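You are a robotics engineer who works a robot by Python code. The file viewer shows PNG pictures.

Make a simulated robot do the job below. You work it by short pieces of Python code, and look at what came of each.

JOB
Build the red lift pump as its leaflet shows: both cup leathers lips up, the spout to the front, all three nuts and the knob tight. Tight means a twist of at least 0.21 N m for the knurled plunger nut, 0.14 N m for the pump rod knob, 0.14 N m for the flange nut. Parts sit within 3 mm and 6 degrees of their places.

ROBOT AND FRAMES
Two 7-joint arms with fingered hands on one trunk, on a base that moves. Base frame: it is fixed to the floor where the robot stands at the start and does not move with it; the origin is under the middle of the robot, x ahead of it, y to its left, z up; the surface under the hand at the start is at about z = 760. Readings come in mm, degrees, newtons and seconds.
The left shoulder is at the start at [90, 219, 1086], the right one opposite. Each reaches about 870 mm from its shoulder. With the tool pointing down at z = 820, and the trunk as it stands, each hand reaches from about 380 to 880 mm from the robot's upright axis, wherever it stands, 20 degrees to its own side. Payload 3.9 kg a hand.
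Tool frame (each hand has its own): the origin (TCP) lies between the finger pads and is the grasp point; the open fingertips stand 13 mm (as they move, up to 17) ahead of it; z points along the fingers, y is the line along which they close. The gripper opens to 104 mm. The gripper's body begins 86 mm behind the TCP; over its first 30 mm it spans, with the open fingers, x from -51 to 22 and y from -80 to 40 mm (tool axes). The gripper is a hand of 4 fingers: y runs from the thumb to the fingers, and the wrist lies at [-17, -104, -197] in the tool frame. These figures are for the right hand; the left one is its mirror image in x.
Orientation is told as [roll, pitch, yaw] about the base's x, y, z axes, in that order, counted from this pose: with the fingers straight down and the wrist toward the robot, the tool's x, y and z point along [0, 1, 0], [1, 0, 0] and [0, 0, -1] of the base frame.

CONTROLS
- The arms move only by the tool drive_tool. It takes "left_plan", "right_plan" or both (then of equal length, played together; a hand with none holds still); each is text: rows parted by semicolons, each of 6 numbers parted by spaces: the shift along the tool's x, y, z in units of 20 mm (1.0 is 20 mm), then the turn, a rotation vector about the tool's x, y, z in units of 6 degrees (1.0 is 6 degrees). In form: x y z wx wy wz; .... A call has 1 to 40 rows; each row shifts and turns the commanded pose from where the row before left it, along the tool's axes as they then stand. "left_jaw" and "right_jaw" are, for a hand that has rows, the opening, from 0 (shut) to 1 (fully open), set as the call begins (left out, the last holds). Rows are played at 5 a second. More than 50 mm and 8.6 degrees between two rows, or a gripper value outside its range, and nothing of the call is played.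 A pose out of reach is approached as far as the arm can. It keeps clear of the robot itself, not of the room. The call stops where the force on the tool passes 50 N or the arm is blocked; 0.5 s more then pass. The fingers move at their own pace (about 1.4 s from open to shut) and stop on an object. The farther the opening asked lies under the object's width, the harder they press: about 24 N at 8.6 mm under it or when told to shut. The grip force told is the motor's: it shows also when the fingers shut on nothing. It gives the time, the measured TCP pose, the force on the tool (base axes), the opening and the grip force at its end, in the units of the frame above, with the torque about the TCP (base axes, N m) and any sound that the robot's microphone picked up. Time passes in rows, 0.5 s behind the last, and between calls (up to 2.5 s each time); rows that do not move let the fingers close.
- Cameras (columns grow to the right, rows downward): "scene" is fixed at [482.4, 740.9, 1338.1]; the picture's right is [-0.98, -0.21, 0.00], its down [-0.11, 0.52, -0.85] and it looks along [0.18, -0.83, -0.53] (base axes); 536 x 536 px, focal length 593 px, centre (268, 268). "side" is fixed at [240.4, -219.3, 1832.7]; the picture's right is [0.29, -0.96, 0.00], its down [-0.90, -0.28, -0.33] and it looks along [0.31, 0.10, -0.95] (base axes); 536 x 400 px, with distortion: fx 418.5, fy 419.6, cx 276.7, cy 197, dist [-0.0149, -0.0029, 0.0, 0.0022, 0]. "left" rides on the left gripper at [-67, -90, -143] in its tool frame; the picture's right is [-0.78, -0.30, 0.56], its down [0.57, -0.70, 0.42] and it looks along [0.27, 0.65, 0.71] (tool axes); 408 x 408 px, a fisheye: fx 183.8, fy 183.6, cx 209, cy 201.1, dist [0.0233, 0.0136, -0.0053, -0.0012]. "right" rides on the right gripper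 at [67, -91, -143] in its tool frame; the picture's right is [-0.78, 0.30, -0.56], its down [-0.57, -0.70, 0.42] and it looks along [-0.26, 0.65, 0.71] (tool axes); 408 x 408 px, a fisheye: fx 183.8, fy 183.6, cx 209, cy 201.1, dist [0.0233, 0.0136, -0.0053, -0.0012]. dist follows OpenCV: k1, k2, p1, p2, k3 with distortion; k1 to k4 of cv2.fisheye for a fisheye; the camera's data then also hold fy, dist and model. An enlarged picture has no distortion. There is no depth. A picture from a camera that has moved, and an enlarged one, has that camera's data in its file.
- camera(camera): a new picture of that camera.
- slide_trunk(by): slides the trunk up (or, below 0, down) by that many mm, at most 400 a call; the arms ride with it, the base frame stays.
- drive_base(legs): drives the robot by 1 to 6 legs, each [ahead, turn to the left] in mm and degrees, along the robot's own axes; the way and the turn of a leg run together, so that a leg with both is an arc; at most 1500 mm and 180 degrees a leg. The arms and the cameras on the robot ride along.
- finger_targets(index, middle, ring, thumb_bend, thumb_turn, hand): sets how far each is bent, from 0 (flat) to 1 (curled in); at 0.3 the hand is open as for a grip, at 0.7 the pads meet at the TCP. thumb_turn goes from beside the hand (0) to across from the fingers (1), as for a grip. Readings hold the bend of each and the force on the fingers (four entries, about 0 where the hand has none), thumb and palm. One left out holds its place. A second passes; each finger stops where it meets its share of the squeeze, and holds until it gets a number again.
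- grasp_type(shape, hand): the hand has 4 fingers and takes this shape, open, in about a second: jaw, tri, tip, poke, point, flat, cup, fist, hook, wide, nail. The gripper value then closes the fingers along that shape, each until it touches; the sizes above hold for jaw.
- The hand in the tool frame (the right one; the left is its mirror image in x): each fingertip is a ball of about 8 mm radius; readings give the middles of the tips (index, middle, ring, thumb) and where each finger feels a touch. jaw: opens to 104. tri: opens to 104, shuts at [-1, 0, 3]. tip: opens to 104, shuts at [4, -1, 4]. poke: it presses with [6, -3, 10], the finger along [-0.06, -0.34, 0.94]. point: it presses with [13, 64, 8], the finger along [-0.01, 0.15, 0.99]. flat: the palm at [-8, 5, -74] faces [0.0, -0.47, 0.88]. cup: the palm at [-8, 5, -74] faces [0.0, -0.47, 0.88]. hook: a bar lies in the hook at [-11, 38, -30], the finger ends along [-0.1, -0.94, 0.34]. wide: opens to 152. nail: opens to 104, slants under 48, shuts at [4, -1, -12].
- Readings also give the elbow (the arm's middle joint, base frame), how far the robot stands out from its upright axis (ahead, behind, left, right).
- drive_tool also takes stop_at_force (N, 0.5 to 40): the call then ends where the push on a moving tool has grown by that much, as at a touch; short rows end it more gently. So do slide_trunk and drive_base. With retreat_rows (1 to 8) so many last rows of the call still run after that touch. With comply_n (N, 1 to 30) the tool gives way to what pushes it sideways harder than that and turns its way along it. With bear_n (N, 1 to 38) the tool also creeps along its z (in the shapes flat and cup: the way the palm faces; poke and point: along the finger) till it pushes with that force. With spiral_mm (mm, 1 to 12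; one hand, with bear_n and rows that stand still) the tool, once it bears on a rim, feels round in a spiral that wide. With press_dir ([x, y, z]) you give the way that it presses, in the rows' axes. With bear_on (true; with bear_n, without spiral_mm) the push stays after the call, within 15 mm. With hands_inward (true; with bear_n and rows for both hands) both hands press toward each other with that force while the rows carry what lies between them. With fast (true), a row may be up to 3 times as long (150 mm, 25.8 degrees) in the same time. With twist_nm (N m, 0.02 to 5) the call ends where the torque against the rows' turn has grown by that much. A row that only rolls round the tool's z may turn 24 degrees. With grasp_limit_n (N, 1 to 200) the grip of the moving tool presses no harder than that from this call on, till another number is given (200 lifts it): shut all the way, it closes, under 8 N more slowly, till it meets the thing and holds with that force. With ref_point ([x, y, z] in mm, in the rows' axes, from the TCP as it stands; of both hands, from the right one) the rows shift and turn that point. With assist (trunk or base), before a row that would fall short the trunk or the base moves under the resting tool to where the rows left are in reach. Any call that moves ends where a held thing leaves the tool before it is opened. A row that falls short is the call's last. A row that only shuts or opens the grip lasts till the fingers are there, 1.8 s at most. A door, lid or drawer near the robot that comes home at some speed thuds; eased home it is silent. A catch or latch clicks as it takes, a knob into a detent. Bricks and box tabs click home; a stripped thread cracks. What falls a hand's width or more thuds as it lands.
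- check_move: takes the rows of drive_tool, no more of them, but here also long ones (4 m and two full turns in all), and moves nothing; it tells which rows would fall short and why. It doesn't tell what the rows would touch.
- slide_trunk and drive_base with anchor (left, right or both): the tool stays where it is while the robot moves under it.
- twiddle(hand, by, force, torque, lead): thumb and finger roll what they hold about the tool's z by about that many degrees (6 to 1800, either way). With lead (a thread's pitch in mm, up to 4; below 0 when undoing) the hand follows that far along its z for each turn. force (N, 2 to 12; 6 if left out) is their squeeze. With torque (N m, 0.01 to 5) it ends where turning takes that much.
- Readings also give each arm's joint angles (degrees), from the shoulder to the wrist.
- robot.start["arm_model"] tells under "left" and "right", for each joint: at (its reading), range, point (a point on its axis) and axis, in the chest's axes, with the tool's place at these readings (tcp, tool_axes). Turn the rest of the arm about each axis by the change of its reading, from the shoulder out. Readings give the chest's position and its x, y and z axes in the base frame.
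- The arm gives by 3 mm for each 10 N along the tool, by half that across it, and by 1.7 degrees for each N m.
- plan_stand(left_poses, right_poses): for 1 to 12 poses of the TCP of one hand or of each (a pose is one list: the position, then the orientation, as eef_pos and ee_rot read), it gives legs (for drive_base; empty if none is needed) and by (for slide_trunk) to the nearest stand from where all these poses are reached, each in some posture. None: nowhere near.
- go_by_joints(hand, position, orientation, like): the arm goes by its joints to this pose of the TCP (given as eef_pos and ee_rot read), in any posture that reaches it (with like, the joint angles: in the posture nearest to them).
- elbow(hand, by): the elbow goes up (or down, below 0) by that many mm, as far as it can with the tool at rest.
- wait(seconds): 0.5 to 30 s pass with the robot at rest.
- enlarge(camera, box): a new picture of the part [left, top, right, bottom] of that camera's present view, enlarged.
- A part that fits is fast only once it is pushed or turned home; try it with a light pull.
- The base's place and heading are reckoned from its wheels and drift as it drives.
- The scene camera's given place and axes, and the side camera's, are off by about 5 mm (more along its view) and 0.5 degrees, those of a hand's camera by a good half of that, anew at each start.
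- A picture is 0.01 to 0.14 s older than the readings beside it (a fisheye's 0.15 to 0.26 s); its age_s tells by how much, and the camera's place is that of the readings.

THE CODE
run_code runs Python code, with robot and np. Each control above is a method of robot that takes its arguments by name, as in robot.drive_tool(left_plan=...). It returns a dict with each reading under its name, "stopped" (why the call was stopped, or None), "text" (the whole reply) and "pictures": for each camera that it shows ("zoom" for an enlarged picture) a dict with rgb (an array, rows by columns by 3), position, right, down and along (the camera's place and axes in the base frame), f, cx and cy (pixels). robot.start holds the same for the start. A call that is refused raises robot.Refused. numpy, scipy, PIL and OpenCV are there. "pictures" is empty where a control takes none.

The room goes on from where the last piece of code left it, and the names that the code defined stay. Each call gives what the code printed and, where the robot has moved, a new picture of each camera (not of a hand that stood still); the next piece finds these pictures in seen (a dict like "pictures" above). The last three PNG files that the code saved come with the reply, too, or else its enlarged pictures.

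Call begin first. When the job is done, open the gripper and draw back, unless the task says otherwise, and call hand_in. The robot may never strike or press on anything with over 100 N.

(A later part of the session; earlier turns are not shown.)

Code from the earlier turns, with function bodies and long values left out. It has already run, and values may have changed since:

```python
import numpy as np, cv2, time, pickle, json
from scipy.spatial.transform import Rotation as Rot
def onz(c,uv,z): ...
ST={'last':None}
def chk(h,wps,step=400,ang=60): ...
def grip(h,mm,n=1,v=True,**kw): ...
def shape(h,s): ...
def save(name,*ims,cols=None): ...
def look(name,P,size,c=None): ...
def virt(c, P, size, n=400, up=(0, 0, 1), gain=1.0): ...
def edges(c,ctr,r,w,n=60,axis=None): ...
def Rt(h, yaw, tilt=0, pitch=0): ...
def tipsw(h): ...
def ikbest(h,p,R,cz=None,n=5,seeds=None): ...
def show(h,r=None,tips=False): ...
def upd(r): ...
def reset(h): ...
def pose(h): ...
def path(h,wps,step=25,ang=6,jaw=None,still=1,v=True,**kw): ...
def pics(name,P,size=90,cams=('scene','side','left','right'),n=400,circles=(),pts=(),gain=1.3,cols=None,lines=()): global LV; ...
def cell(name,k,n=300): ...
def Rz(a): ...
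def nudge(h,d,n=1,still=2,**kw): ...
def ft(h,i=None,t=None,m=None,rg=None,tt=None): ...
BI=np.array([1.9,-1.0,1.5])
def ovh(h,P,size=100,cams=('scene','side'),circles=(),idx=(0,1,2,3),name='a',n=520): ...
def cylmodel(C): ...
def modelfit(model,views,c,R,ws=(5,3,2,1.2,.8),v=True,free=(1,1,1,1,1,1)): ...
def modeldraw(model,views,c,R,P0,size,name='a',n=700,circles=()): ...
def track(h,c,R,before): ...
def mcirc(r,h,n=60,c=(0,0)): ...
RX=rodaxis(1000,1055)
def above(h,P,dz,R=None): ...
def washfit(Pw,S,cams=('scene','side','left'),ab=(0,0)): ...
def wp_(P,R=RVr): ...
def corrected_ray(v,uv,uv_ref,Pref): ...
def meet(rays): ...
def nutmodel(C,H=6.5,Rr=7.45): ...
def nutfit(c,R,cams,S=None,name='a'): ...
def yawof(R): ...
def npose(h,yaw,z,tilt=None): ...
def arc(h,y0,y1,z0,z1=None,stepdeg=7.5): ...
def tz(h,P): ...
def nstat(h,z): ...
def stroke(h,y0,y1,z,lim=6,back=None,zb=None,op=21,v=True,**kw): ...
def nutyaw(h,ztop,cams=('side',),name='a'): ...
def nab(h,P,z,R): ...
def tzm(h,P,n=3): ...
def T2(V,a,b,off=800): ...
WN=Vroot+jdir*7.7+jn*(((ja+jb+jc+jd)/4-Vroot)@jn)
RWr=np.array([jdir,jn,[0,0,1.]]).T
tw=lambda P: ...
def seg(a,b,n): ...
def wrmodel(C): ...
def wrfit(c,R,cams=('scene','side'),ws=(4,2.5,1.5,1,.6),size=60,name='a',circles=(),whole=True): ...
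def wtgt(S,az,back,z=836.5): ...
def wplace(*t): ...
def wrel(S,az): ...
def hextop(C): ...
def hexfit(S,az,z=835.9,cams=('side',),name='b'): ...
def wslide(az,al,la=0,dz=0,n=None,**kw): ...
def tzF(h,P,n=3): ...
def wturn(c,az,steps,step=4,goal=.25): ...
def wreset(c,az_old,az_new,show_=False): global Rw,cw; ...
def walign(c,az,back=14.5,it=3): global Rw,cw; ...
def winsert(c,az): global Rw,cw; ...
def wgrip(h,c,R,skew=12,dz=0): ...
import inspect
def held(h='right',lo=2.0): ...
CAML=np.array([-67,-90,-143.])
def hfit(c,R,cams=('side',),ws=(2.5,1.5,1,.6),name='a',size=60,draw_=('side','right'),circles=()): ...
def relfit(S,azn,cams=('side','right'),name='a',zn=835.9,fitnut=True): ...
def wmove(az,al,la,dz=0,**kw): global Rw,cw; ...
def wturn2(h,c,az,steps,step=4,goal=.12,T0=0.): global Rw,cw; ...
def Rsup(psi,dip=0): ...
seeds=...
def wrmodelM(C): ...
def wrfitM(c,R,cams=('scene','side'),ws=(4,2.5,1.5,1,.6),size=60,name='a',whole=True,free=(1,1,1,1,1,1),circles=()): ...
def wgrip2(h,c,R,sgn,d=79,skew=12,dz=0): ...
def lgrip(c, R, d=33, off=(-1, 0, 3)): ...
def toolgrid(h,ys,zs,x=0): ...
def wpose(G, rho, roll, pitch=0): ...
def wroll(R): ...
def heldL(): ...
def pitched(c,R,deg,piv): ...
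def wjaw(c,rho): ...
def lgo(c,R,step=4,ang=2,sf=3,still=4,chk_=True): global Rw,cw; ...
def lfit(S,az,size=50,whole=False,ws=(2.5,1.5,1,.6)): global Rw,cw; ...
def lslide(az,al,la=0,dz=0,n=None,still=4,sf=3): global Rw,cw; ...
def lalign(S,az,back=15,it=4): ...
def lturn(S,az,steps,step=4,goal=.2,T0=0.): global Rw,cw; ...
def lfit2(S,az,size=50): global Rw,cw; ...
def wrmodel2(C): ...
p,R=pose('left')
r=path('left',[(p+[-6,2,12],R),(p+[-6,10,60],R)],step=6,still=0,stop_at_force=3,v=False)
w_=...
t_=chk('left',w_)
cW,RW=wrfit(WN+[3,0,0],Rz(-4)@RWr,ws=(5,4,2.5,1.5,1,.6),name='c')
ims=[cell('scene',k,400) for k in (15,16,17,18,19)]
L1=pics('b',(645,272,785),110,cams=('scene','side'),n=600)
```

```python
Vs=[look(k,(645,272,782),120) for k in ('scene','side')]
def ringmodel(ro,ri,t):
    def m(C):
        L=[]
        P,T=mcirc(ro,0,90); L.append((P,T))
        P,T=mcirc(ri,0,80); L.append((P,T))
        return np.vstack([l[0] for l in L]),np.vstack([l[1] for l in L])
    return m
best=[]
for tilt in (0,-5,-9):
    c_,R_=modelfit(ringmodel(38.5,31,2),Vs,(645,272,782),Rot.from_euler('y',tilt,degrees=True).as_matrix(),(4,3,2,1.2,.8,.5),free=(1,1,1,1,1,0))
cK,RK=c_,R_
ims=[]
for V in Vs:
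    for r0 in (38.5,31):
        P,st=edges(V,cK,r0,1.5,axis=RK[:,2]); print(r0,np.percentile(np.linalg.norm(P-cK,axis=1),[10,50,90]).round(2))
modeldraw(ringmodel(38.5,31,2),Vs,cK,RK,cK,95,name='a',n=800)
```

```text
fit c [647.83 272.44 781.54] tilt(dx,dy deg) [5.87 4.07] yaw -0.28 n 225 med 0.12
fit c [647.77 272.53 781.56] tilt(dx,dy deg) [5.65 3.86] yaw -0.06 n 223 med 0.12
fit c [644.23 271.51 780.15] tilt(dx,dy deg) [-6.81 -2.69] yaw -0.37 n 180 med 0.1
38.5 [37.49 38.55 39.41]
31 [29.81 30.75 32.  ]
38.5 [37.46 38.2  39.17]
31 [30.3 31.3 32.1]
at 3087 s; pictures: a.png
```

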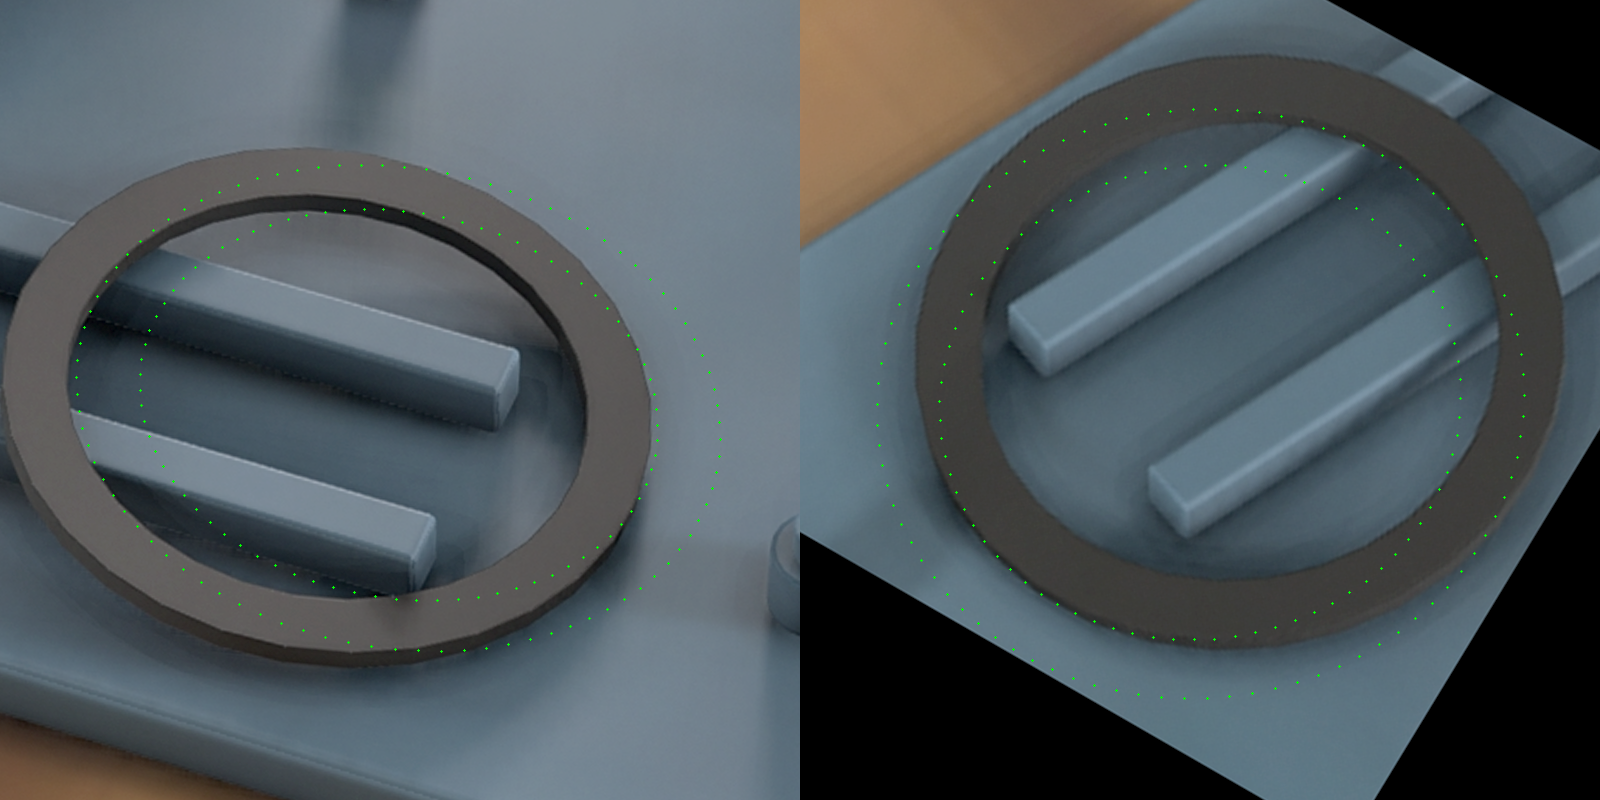

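```python
cK,RK=modelfit(ringmodel(38.5,31,2),Vs,(652.5,273,781),Rot.from_euler('y',-7,degrees=True).as_matrix(),(3,2,1.2,.8,.5),free=(1,1,1,1,1,0))
for V in Vs:
    for r0 in (38.5,31):
        P,st=edges(V,cK,r0,1.2,axis=RK[:,2]); print(r0,np.percentile(np.linalg.norm(P-cK,axis=1),[10,50,90]).round(2))
modeldraw(ringmodel(38.5,31,2),Vs,cK,RK,cK,100,name='a',n=800)
Vh=[look(k,(594.8,-479,800),130) for k in ('scene','side')]
cH,RH=modelfit(ringmodel(36.3,31,2),Vh,(594.8,-479,819),np.eye(3),(4,3,2,1.2,.8,.5),free=(1,1,1,0,0,0))
for V in Vh:
    for r0 in (36.3,31):
        P,st=edges(V,cH,r0,1.8); print(r0,np.percentile(np.linalg.norm(P-cH,axis=1),[10,50,90]).round(2))
modeldraw(ringmodel(36.3,31,2),Vh,cH,RH,cH-[0,0,22],110,name='b',n=800,circles=[(np.r_[cH[:2],778],39.5),(np.r_[cH[:2],774],39.5),(np.r_[cH[:2],765.5],30.3)])
```

```text
fit c [652.27 274.14 781.6 ] tilt(dx,dy deg) [-7.52 -0.53] yaw -0.07 n 337 med 0.08
38.5 [38.55 38.65 38.76]
31 [30.84 30.95 31.15]
38.5 [38.65 38.76 39.07]
31 [30.45 30.95 31.15]
fit c [ 598.05 -477.84  816.98] tilt(dx,dy deg) [0. 0.] yaw 0.0 n 339 med 0.08
36.3 [35.74 35.99 36.35]
31 [30.74 31.15 31.36]
36.3 [35.53 36.04 36.45]
31 [30.73 30.95 31.05]
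at 3087 s; pictures: a.png, b.png
```

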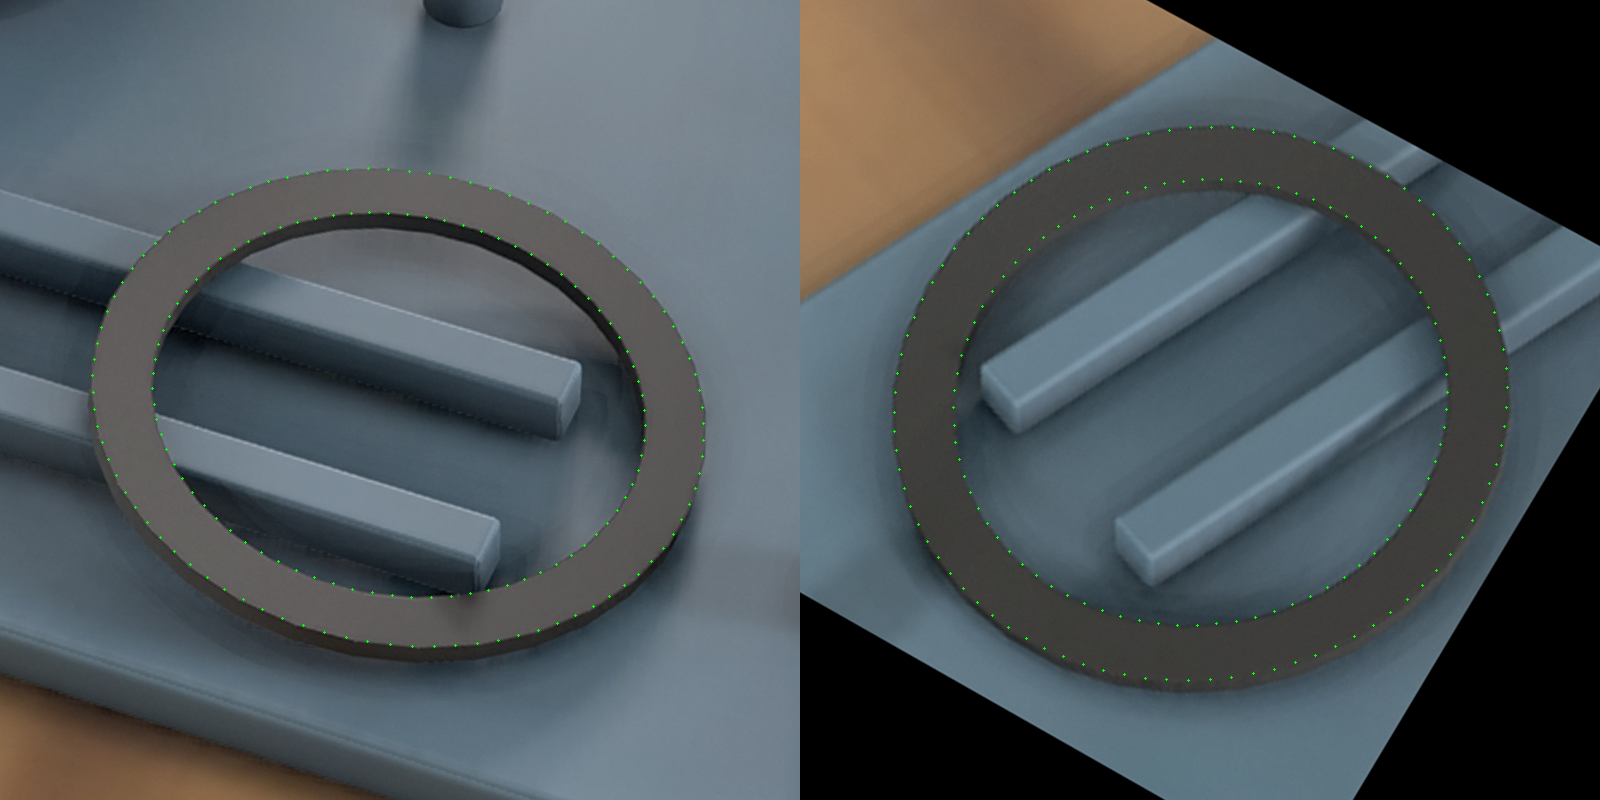

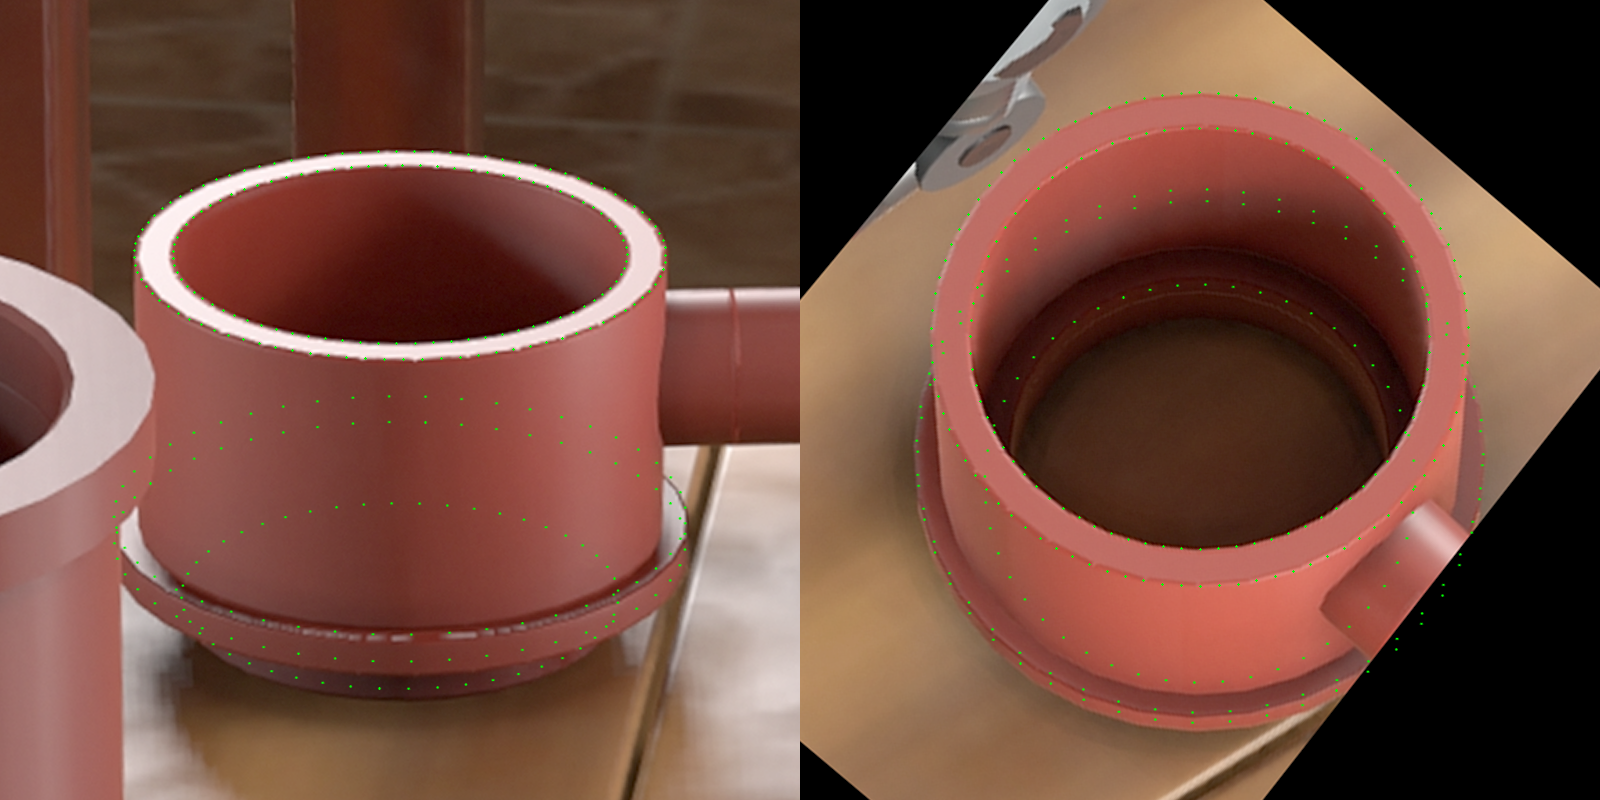

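```python
r=upd(robot.slide_trunk(by=90)); reset('left'); reset('right'); print(r['chest position'],r['left_eef_pos'],r['right_eef_pos'])
shape('left','tip'); grip('left',77,n=5); tp77=np.array(ST['last']['left_fingertips']); print(tp77)
def pinch_pose(P,az,lean,tips,h='left',pitch=0):
    # pose that puts the midpoint of index and thumb tips at P, their line along azimuth az (thumb->index), hand leaning away from the index side
    a,b=np.array(tips[0],float),np.array(tips[3],float); m=(a+b)/2; u=(a-b)/np.linalg.norm(a-b)
    A=Rot.align_vectors([[0,1,0]],[u])[0].as_matrix()
    R=Rt(h,az,lean,pitch)@A
    return np.array(P,float)-BI-R@m,R
for az_ in (90,80,-90):
    p_,R_=pinch_pose(cK,az_,24,tp77); o_=ikbest('left',p_,R_,seeds=seeds+[ST['last']['left_joint angles']])
    print(az_,p_.round(0),'wrist',(p_+R_@[17,-104,-197]).round(0),'cam',(p_+R_@CAML).round(0),[(round(m),q.round(0).tolist()) for m,q,el in o_[:4]])
for az_ in (0,30,-30):
  for z in (1105,960):
    p_,R_=pinch_pose((*RX,z),az_,24,tp77); o_=ikbest('left',p_,R_,seeds=seeds+[ST['last']['left_joint angles']])
    print(az_,p_.round(0),'wrist',(p_+R_@[17,-104,-197]).round(0),'cam',(p_+R_@CAML).round(0),[(round(m),q.round(0).tolist()) for m,q,el in o_[:4]])
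```

```text
[0.4, -0.0, 1216.9] [469.7, 479.6, 1067.7] [600.8, -400.3, 1018.5]
l t=3091.2 p=[471.0, 480.3, 1068.4] rpy=[-0.1, 0.0, 59.9] F=[-0.8, 0.8, -0.1] T=[0.0, -0.01, -0.02] w=77.5 g=0.0 ff=[0.0, 0.1, 0.1, 0.0, 0.1, 0.0] j3:22
   tips=[[-11.0, 45.2, 5.8], [10.8, -2.4, -44.7], [29.6, -7.2, -53.0], [-0.8, -47.0, 3.6]] bend=[0.41, 0.93, 0.95, 0.41, 0.99]
[[-11.   45.2   5.8]
 [ 10.8  -2.4 -44.7]
 [ 29.6  -7.2 -53. ]
 [ -0.8 -47.    3.6]]
90 [643. 275. 782.] wrist [559. 165. 958.] cam [656. 190. 942.] [(42, [75.0, 40.0, -105.0, 63.0, -121.0, 72.0, -20.0]), (39, [77.0, 40.0, -108.0, 63.0, -119.0, 71.0, -19.0]), (37, [71.0, 42.0, -97.0, 64.0, -127.0, 75.0, -22.0]), (27, [24.0, 4.0, -14.0, 65.0, -32.0, -85.0, 126.0])]
80 [643. 277. 782.] wrist [541. 183. 958.] cam [641. 190. 942.] [(39, [77.0, 44.0, -108.0, 69.0, -125.0, 65.0, -23.0]), (37, [75.0, 45.0, -105.0, 69.0, -127.0, 66.0, -24.0]), (33, [21.0, 14.0, -25.0, 73.0, -20.0, -82.0, 124.0]), (32, [20.0, 9.0, -18.0, 72.0, -27.0, -80.0, 119.0])]
-90 [658. 275. 782.] wrist [742. 385. 958.] cam [645. 360. 942.] []
0 [ 626. -103. 1105.] wrist [ 517.  -19. 1281.] cam [ 541. -116. 1265.] [(55, [106.0, 41.0, -92.0, 80.0, -96.0, 50.0, -96.0]), (52, [91.0, 39.0, -70.0, 80.0, -111.0, 63.0, -99.0]), (42, [106.0, 43.0, -96.0, 102.0, 67.0, -51.0, 111.0]), (36, [71.0, 30.0, -56.0, 98.0, 44.0, -79.0, 91.0])]
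0 [ 626. -103.  960.] wrist [ 517.  -19. 1136.] cam [ 541. -116. 1120.] [(49, [96.0, 33.0, -98.0, 78.0, -112.0, 41.0, -83.0]), (48, [79.0, 35.0, -88.0, 96.0, 41.0, -54.0, 112.0]), (43, [51.0, 20.0, -55.0, 92.0, 23.0, -71.0, 85.0]), (40, [48.0, 17.0, -52.0, 92.0, 21.0, -73.0, 82.0])]
30 [ 623. -104. 1105.] wrist [ 486.  -87. 1281.] cam [ 555. -158. 1265.] [(46, [114.0, 31.0, -96.0, 77.0, -101.0, 69.0, -61.0]), (38, [106.0, 31.0, -84.0, 77.0, -111.0, 77.0, -63.0]), (24, [88.0, 29.0, -73.0, 96.0, 49.0, -91.0, 129.0]), (15, [74.0, 20.0, -58.0, 94.0, 33.0, -100.0, 118.0])]
30 [ 623. -104.  960.] wrist [ 486.  -87. 1136.] cam [ 555. -158. 1120.] [(45, [103.0, 22.0, -102.0, 75.0, -113.0, 62.0, -49.0]), (42, [95.0, 24.0, -92.0, 76.0, -122.0, 68.0, -53.0]), (26, [61.0, 17.0, -67.0, 89.0, 20.0, -89.0, 122.0]), (24, [49.0, 6.0, -53.0, 85.0, 4.0, -91.0, 109.0])]
-30 [ 630. -104. 1105.] wrist [ 577.   23. 1281.] cam [ 550.  -73. 1265.] [(53, [78.0, 36.0, -59.0, 91.0, 73.0, -60.0, 55.0]), (48, [71.0, 31.0, -50.0, 90.0, 66.0, -67.0, 52.0]), (44, [68.0, 27.0, -45.0, 90.0, 62.0, -71.0, 50.0]), (35, [61.0, 16.0, -33.0, 88.0, 51.0, -80.0, 43.0])]
-30 [ 630. -104.  960.] wrist [ 577.   23. 1136.] cam [ 550.  -73. 1120.] [(53, [62.0, 30.0, -61.0, 87.0, 58.0, -52.0, 52.0]), (48, [56.0, 25.0, -53.0, 86.0, 53.0, -57.0, 47.0]), (44, [53.0, 21.0, -48.0, 86.0, 49.0, -61.0, 44.0]), (34, [47.0, 11.0, -36.0, 84.0, 40.0, -69.0, 36.0])]
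at 3091 s; pictures: scene, right, left, side
```

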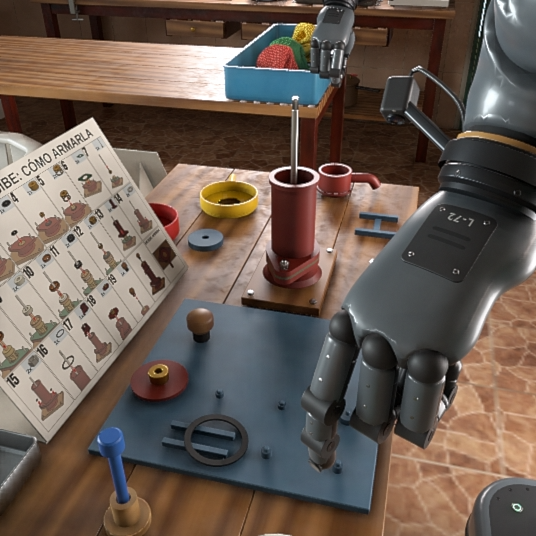

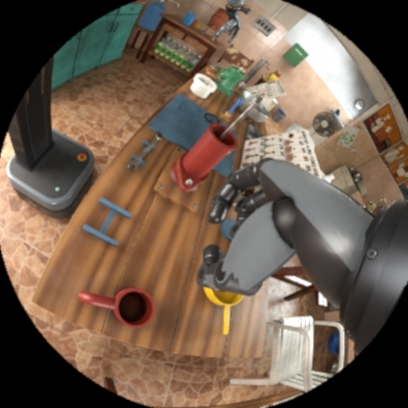

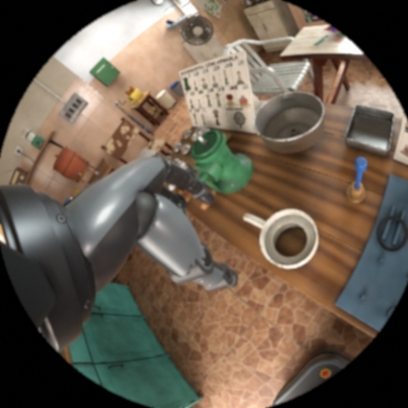

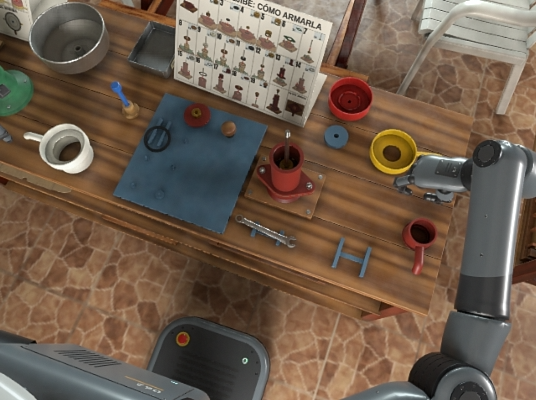

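```python
grip('left',90,n=2,v=False)
pK,RKh=pinch_pose(np.r_[cK[:2],781.5],88,24,tp77)
w_=[(np.array([540,330,980.]),Rt('left',75,10)),(pK+[0,0,110],RKh),(pK+[0,0,45],RKh)]
t_=chk('left',w_); assert 'every row' in t_,t_
path('left',w_,step=18,still=0,v=False)
r=path('left',[(pK+[0,0,14],RKh)],step=6,still=3,stop_at_force=3); print(tipsw('left').round(1)+BI)
ovh('left',cK+[0,0,10],130,cams=('scene','side','left'),idx=(0,3),circles=[(cK,38.7,RK[:,2])],n=600)
```

```text
l t=3099.2 p=[644.4, 274.4, 797.7] rpy=[-23.8, 1.5, 94.3] F=[-0.1, 0.5, -0.3] T=[0.01, -0.01, 0.01] w=90.4 g=0.1 ff=[0.0, 0.1, 0.1, 0.0, 0.0, 0.0] j3:32
[[655.  326.6 797.4]
 [617.7 270.5 834.7]
 [597.6 264.1 834.8]
 [650.9 220.7 796.4]]
at 3099 s; pictures: scene, left, side, a.png
```

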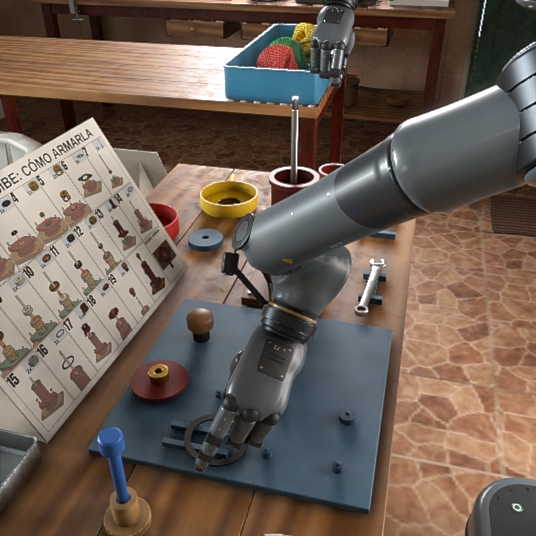

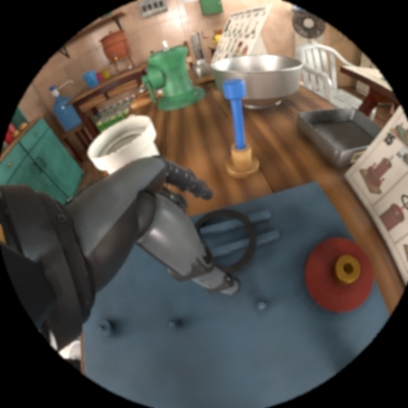

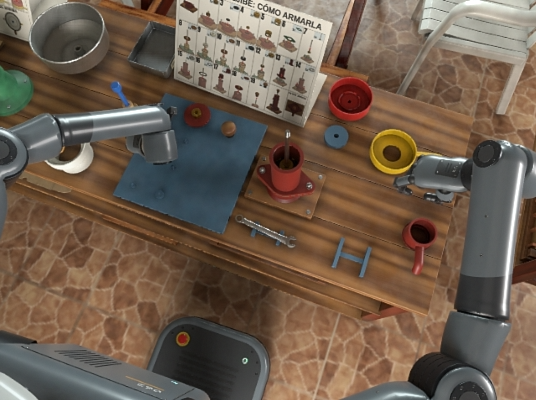

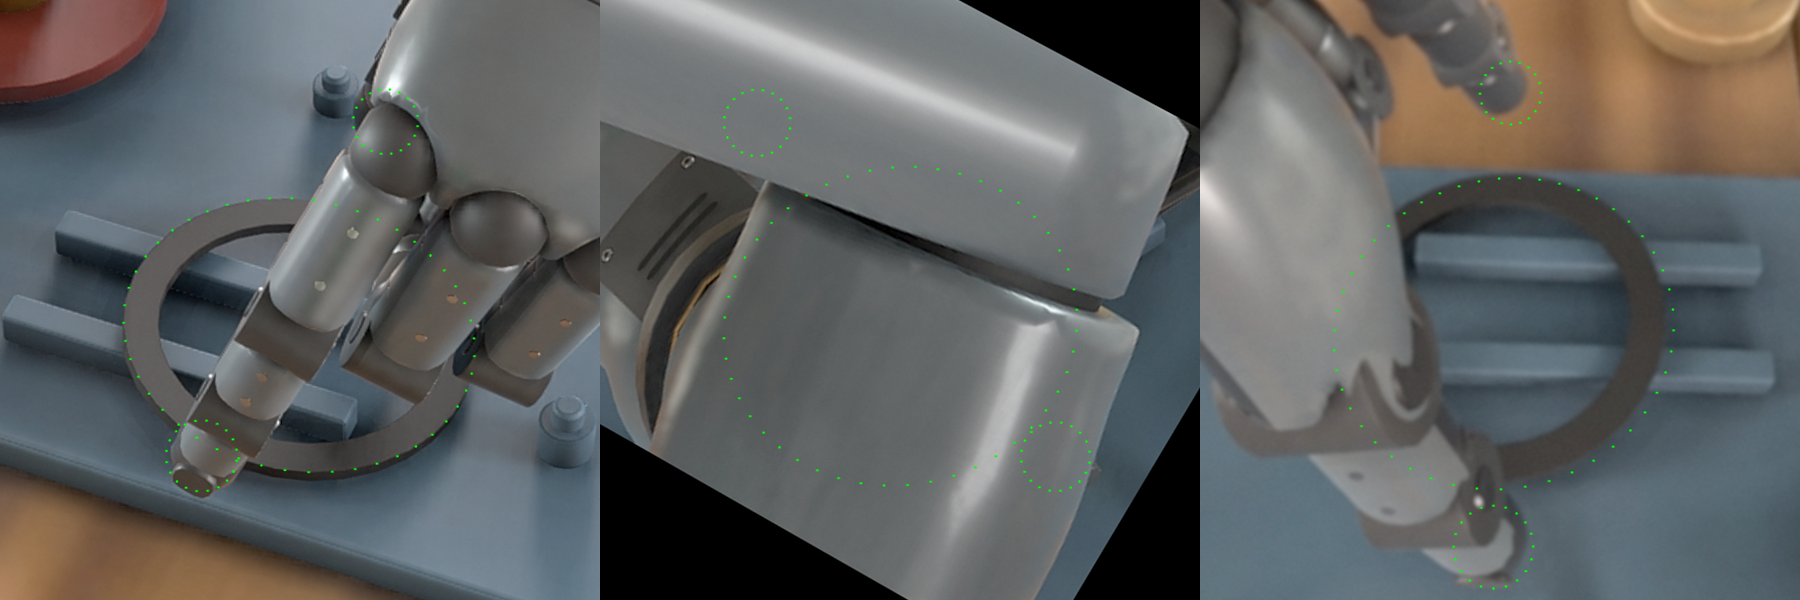

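```python
r=nudge('left',(0,0,-15.5),n=8,still=2,stop_at_force=1.5); show('left'); print((tipsw('left')+BI).round(1)[[0,3]])
if r['stopped']: nudge('left',(0,0,1),still=1)
grip('left',0,n=6,grasp_limit_n=5); print(ST['last']['left_touch'],(tipsw('left')+BI).round(1)[[0,3]])
bf=pose('left'); r=nudge('left',(0,0,16),n=5,still=2); show('left'); print(ST['last']['left_touch'])
c_,R_=track('left',cK,RK,bf)
Vs=[look(k,c_,120) for k in ('scene','left')]
modeldraw(ringmodel(38.7,31,2),Vs,c_,R_,c_,120,name='a',n=700)
```

```text
l t=3101.4 p=[642.6, 275.0, 781.3] rpy=[-23.8, 1.1, 94.3] F=[0.0, 0.5, 0.5] T=[0.02, 0.01, -0.02] w=90.4 g=0.0 ff=[0.0, 0.1, 0.0, 0.0, 0.1, 0.0] j3:32
[[654.7 326.6 782. ]
 [650.5 220.8 780.8]]
l t=3103.6 p=[643.4, 275.6, 782.5] rpy=[-23.9, 1.1, 94.3] F=[0.0, -1.1, 3.3] T=[-0.02, -0.08, -0.01] w=74.2 g=5.4 ff=[3.2, 0.0, 0.0, 0.1, 4.5, 0.0] j3:32
   tips=[[-10.7, 43.3, 4.7], [11.6, -2.8, -54.6], [29.3, -5.9, -62.2], [-0.7, -43.7, 3.0]] bend=[0.41, 0.99, 1.0, 0.43, 0.99]
[[-9.4, 39.5, 7.6], None, None, [0.2, -38.7, 6.9]] [[653.6 318.1 781.8]
 [650.3 230.6 781.2]]
l t=3105.1 p=[644.3, 275.3, 796.8] rpy=[-23.8, 1.1, 94.3] F=[0.3, -0.1, -0.1] T=[-0.01, 0.01, -0.03] w=68.5 g=5.1 ff=[2.8, 0.1, 0.1, 0.1, 2.6, 0.1] j3:32
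[[-5.8, 44.7, 12.0], None, None, [-1.5, -32.1, 7.2]]
at 3105 s; pictures: scene, left, side, a.png
```

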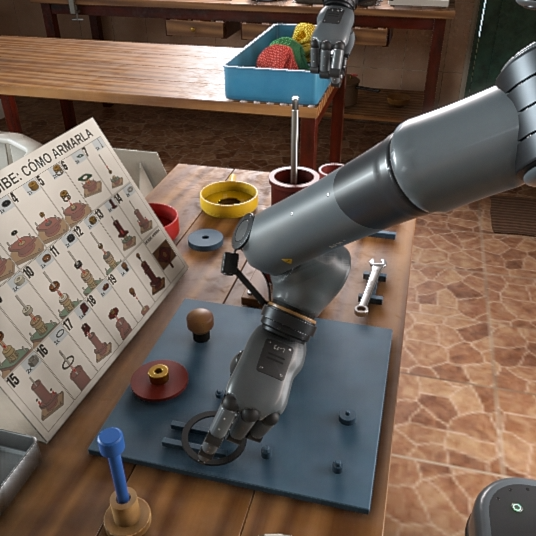

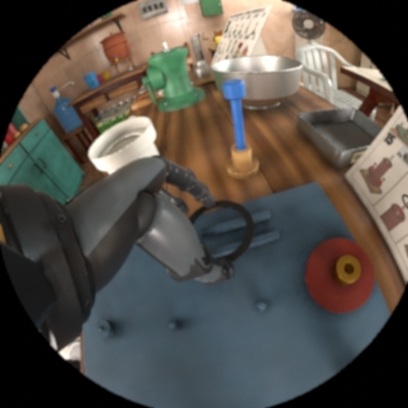

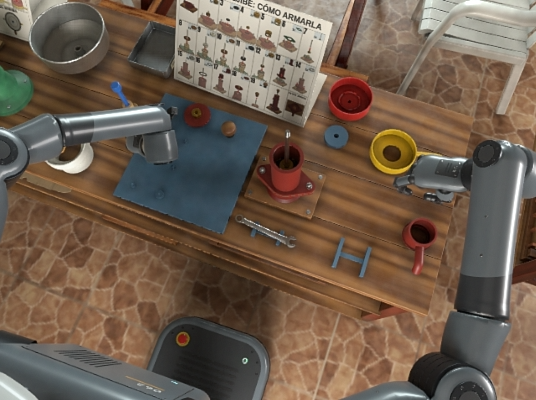

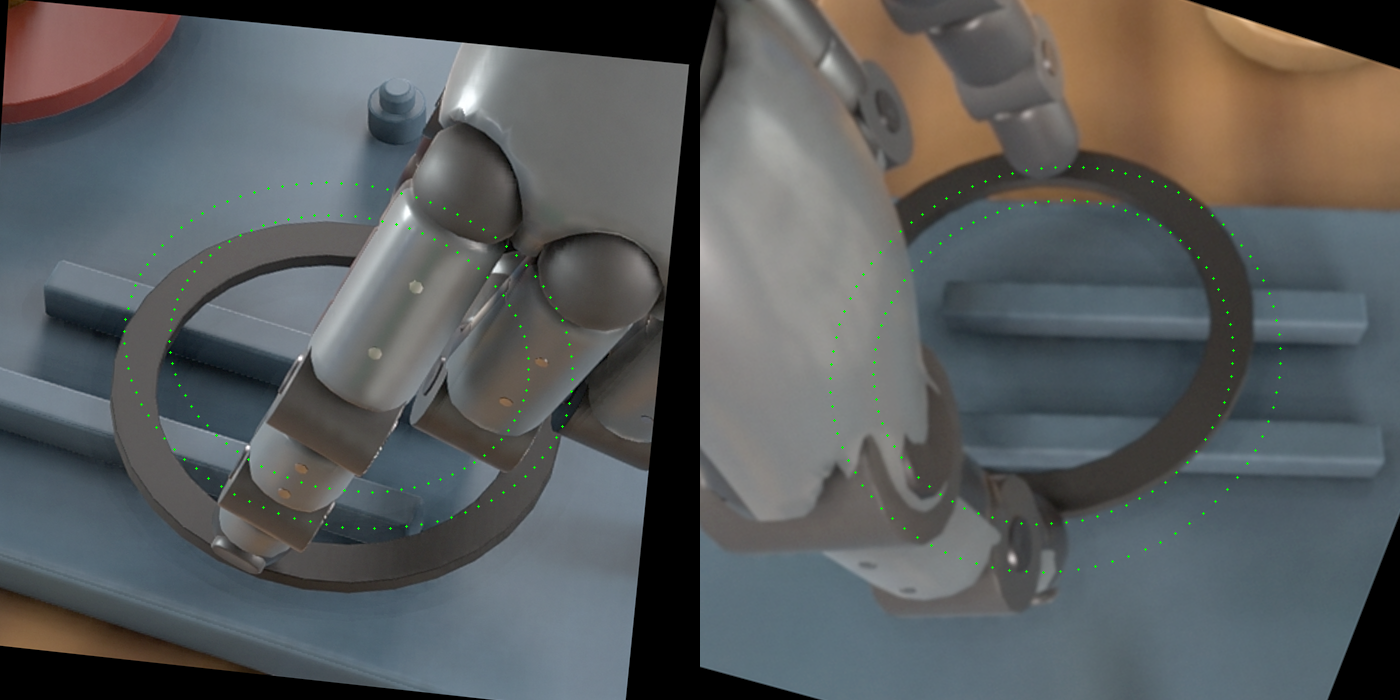

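```python
c1,R1=modelfit(ringmodel(38.7,31,2),Vs[:1],c_+[0,5,-7],R_,(4,3,2,1.2,.8,.5),free=(1,1,1,1,1,0))
print(ST['last']['left_fingertips'])
for uv in ((56,216),(353,404),(8,300),(374,287)): print(uv, onz(L1['vscene'],uv,783).round(1))
v=virt(Vs[0],c_,120,700)
for uv in ((55,272),): print(onz(v,uv,783).round(1))
modeldraw(ringmodel(38.7,31,2),Vs,c1,R1,c_,120,name='a',n=700)
```

```text
fit c [652.47 280.77 792.42] tilt(dx,dy deg) [-6.61  2.24] yaw 0.3 n 152 med 0.07
[[-10.7, 40.9, 4.6], [10.9, -1.3, -56.1], [29.5, -5.1, -63.8], [0.4, -38.4, 3.2]]
(56, 216) [695.7 265.  783. ]
(353, 404) [628.5 291.  783. ]
(8, 300) [696.4 287.6 783. ]
(374, 287) [633.7 262.9 783. ]
[713.1 261.7 783. ]
at 3105 s; pictures: a.png
```

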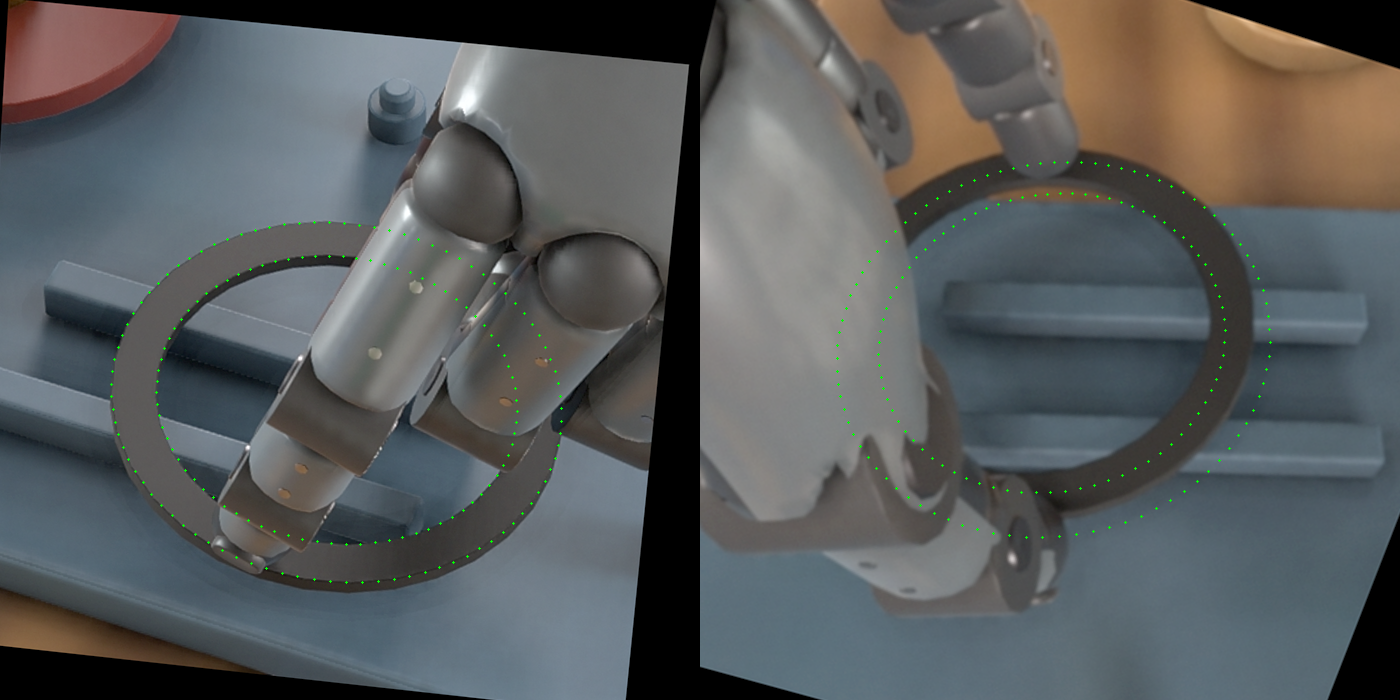

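```python
r=nudge('left',(0,0,2),still=0); r=nudge('left',(20,-5,0),n=8,still=1); show('left')
r=nudge('left',(0,0,-10),n=8,still=1,stop_at_force=1.5); show('left')
grip('left',90,n=3)
Vs=[look(k,(672,275,785),120) for k in ('scene','left')]
cK,RK=modelfit(ringmodel(38.7,31,2),Vs[:1],(672,276,785.7),np.eye(3),(4,3,2,1.2,.8,.5),free=(1,1,0,1,1,0))
modeldraw(ringmodel(38.7,31,2),Vs,cK,RK,cK,120,name='a',n=700); print((tipsw('left')+BI).round(1)[[0,3]])
```

```text
l t=3107.8 p=[663.7, 270.7, 797.4] rpy=[-23.8, 1.0, 94.4] F=[-0.7, 0.1, -0.7] T=[0.04, -0.05, -0.01] w=68.5 g=4.9 ff=[2.8, 0.0, 0.0, 0.0, 2.5, 0.1] j3:34
l t=3109.7 p=[663.5, 271.0, 790.0] rpy=[-23.8, 1.0, 94.4] F=[-0.4, 0.0, 0.2] T=[0.0, 0.01, 0.0] w=68.5 g=5.4 ff=[2.9, 0.0, 0.0, 0.0, 2.5, 0.1] j3:34
l t=3110.9 p=[663.4, 270.8, 790.0] rpy=[-23.8, 1.0, 94.4] F=[0.1, 0.7, 0.2] T=[-0.01, 0.03, -0.01] w=92.6 g=0.1 ff=[0.1, 0.1, 0.1, 0.1, 0.0, 0.1] j3:34
   tips=[[-11.8, 51.9, 5.0], [10.7, -2.4, -46.0], [30.5, -6.7, -54.5], [-0.1, -54.1, 2.1]] bend=[0.35, 0.93, 0.95, 0.34, 0.98]
fit c [672.67 277.53 785.7 ] tilt(dx,dy deg) [ 0.08 -0.24] yaw 0.0 n 150 med 0.04
[[674.3 322.2 789.6]
 [670.6 215.5 789.5]]
at 3111 s; pictures: scene, left, side, a.png
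```

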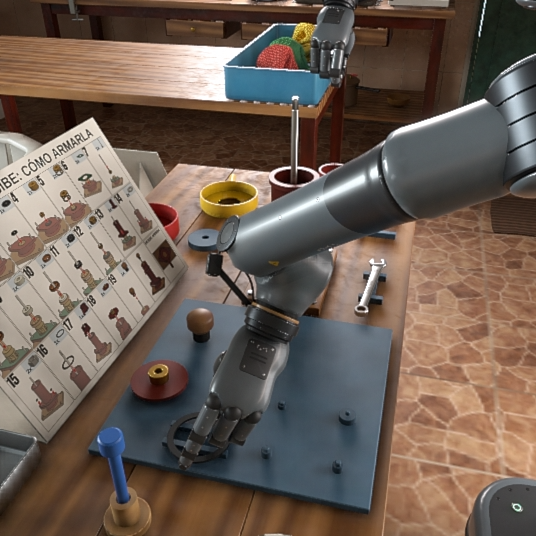

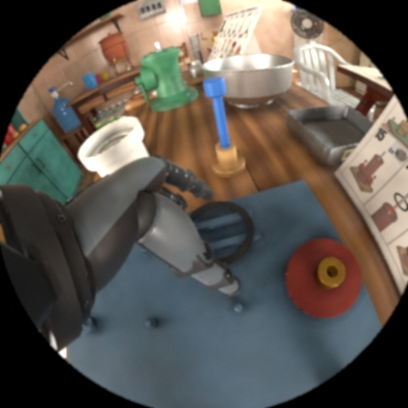

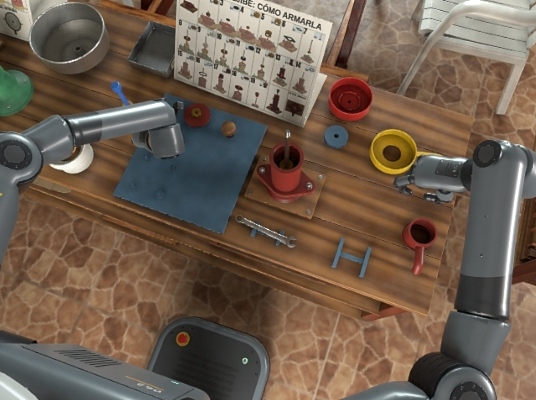

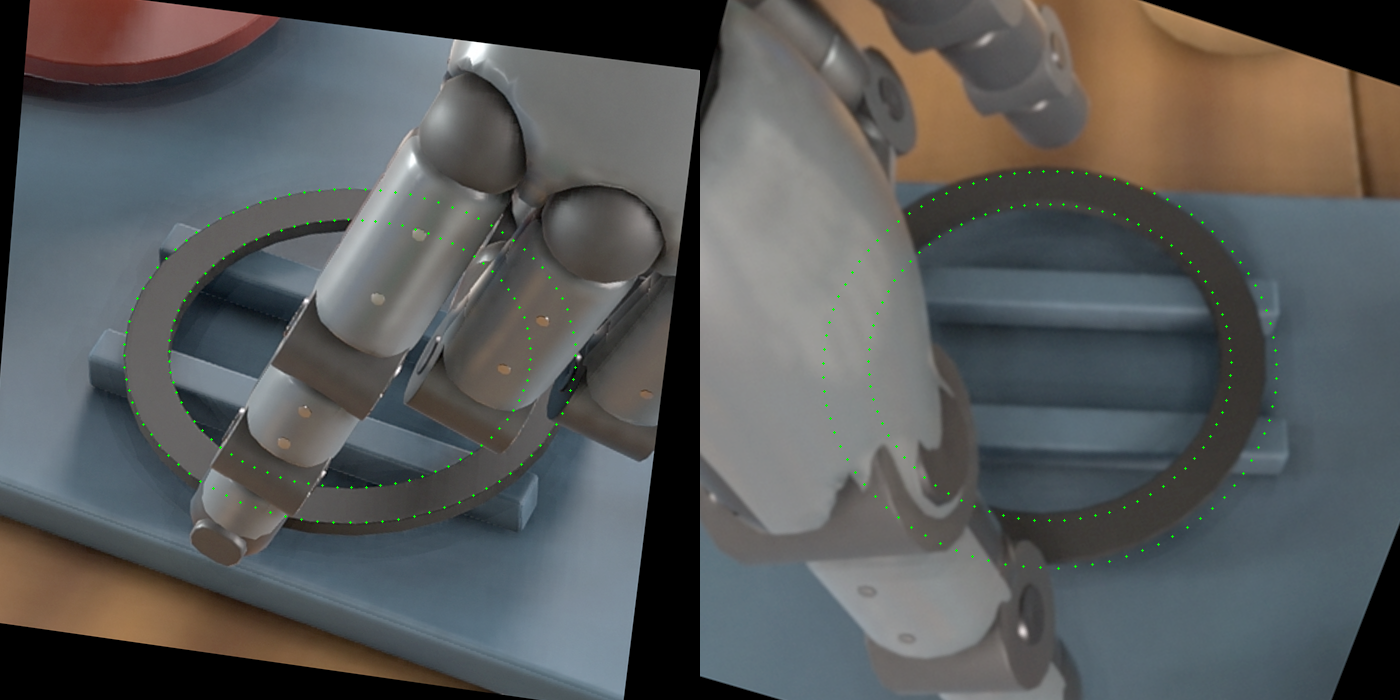

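```python
pK,RKh=pinch_pose(np.r_[cK[:2],781.0],88,24,tp77)
p,R=pose('left')
r=path('left',[(np.r_[pK[:2],p[2]],RKh),(pK,RKh)],step=2.5,still=3,stop_at_force=2); print((tipsw('left')+BI).round(1)[[0,3]])
grip('left',0,n=6,grasp_limit_n=5); print(ST['last']['left_touch'],(tipsw('left')+BI).round(1)[[0,3]])
bf=pose('left'); r=nudge('left',(0,0,16),n=5,still=2); show('left',tips=True); print(ST['last']['left_touch'])
c_,R_=track('left',cK,RK,bf)
Vs=[look(k,c_,120) for k in ('scene','left')]
modeldraw(ringmodel(38.7,31,2),Vs,c_,R_,c_,120,name='a',n=700)
```

```text
l t=3113.3 p=[664.5, 279.1, 781.3] rpy=[-23.9, 1.5, 94.2] F=[1.0, 0.7, 0.1] T=[-0.02, -0.03, -0.01] w=92.6 g=0.1 ff=[0.0, 0.0, 0.0, 0.1, 0.0, 0.1] j3:34
[[674.5 330.7 781.8]
 [670.5 224.  782.3]]
l t=3115.4 p=[664.4, 279.2, 781.7] rpy=[-23.9, 1.5, 94.2] F=[0.0, 0.7, 0.7] T=[-0.05, -0.04, -0.03] w=75.6 g=4.8 ff=[3.8, 0.0, 0.0, 0.1, 4.8, 0.1] j3:34
   tips=[[-11.6, 43.4, 4.1], [11.1, -2.7, -53.4], [30.7, -6.9, -60.6], [0.7, -45.9, 3.3]] bend=[0.42, 0.99, 1.0, 0.4, 0.99]
[[-8.6, 37.9, 4.0], None, None, [0.0, -40.8, 4.6]] [[674.6 322.2 782.7]
 [669.7 232.2 780.7]]
l t=3116.9 p=[664.6, 279.1, 795.9] rpy=[-23.9, 1.5, 94.2] F=[0.7, -0.6, -0.8] T=[0.03, -0.01, -0.03] w=75.7 g=4.7 ff=[3.7, 0.0, 0.0, 0.0, 3.9, 0.0] j3:34
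   tips=[[-11.6, 43.4, 4.1], [11.3, -2.6, -56.0], [30.4, -6.5, -63.1], [0.7, -45.9, 3.3]] bend=[0.42, 1.0, 1.0, 0.4, 0.99]
[[-8.9, 38.1, 3.9], None, None, [-1.4, -39.7, 4.3]]
at 3117 s; pictures: scene, left, side, a.png
```

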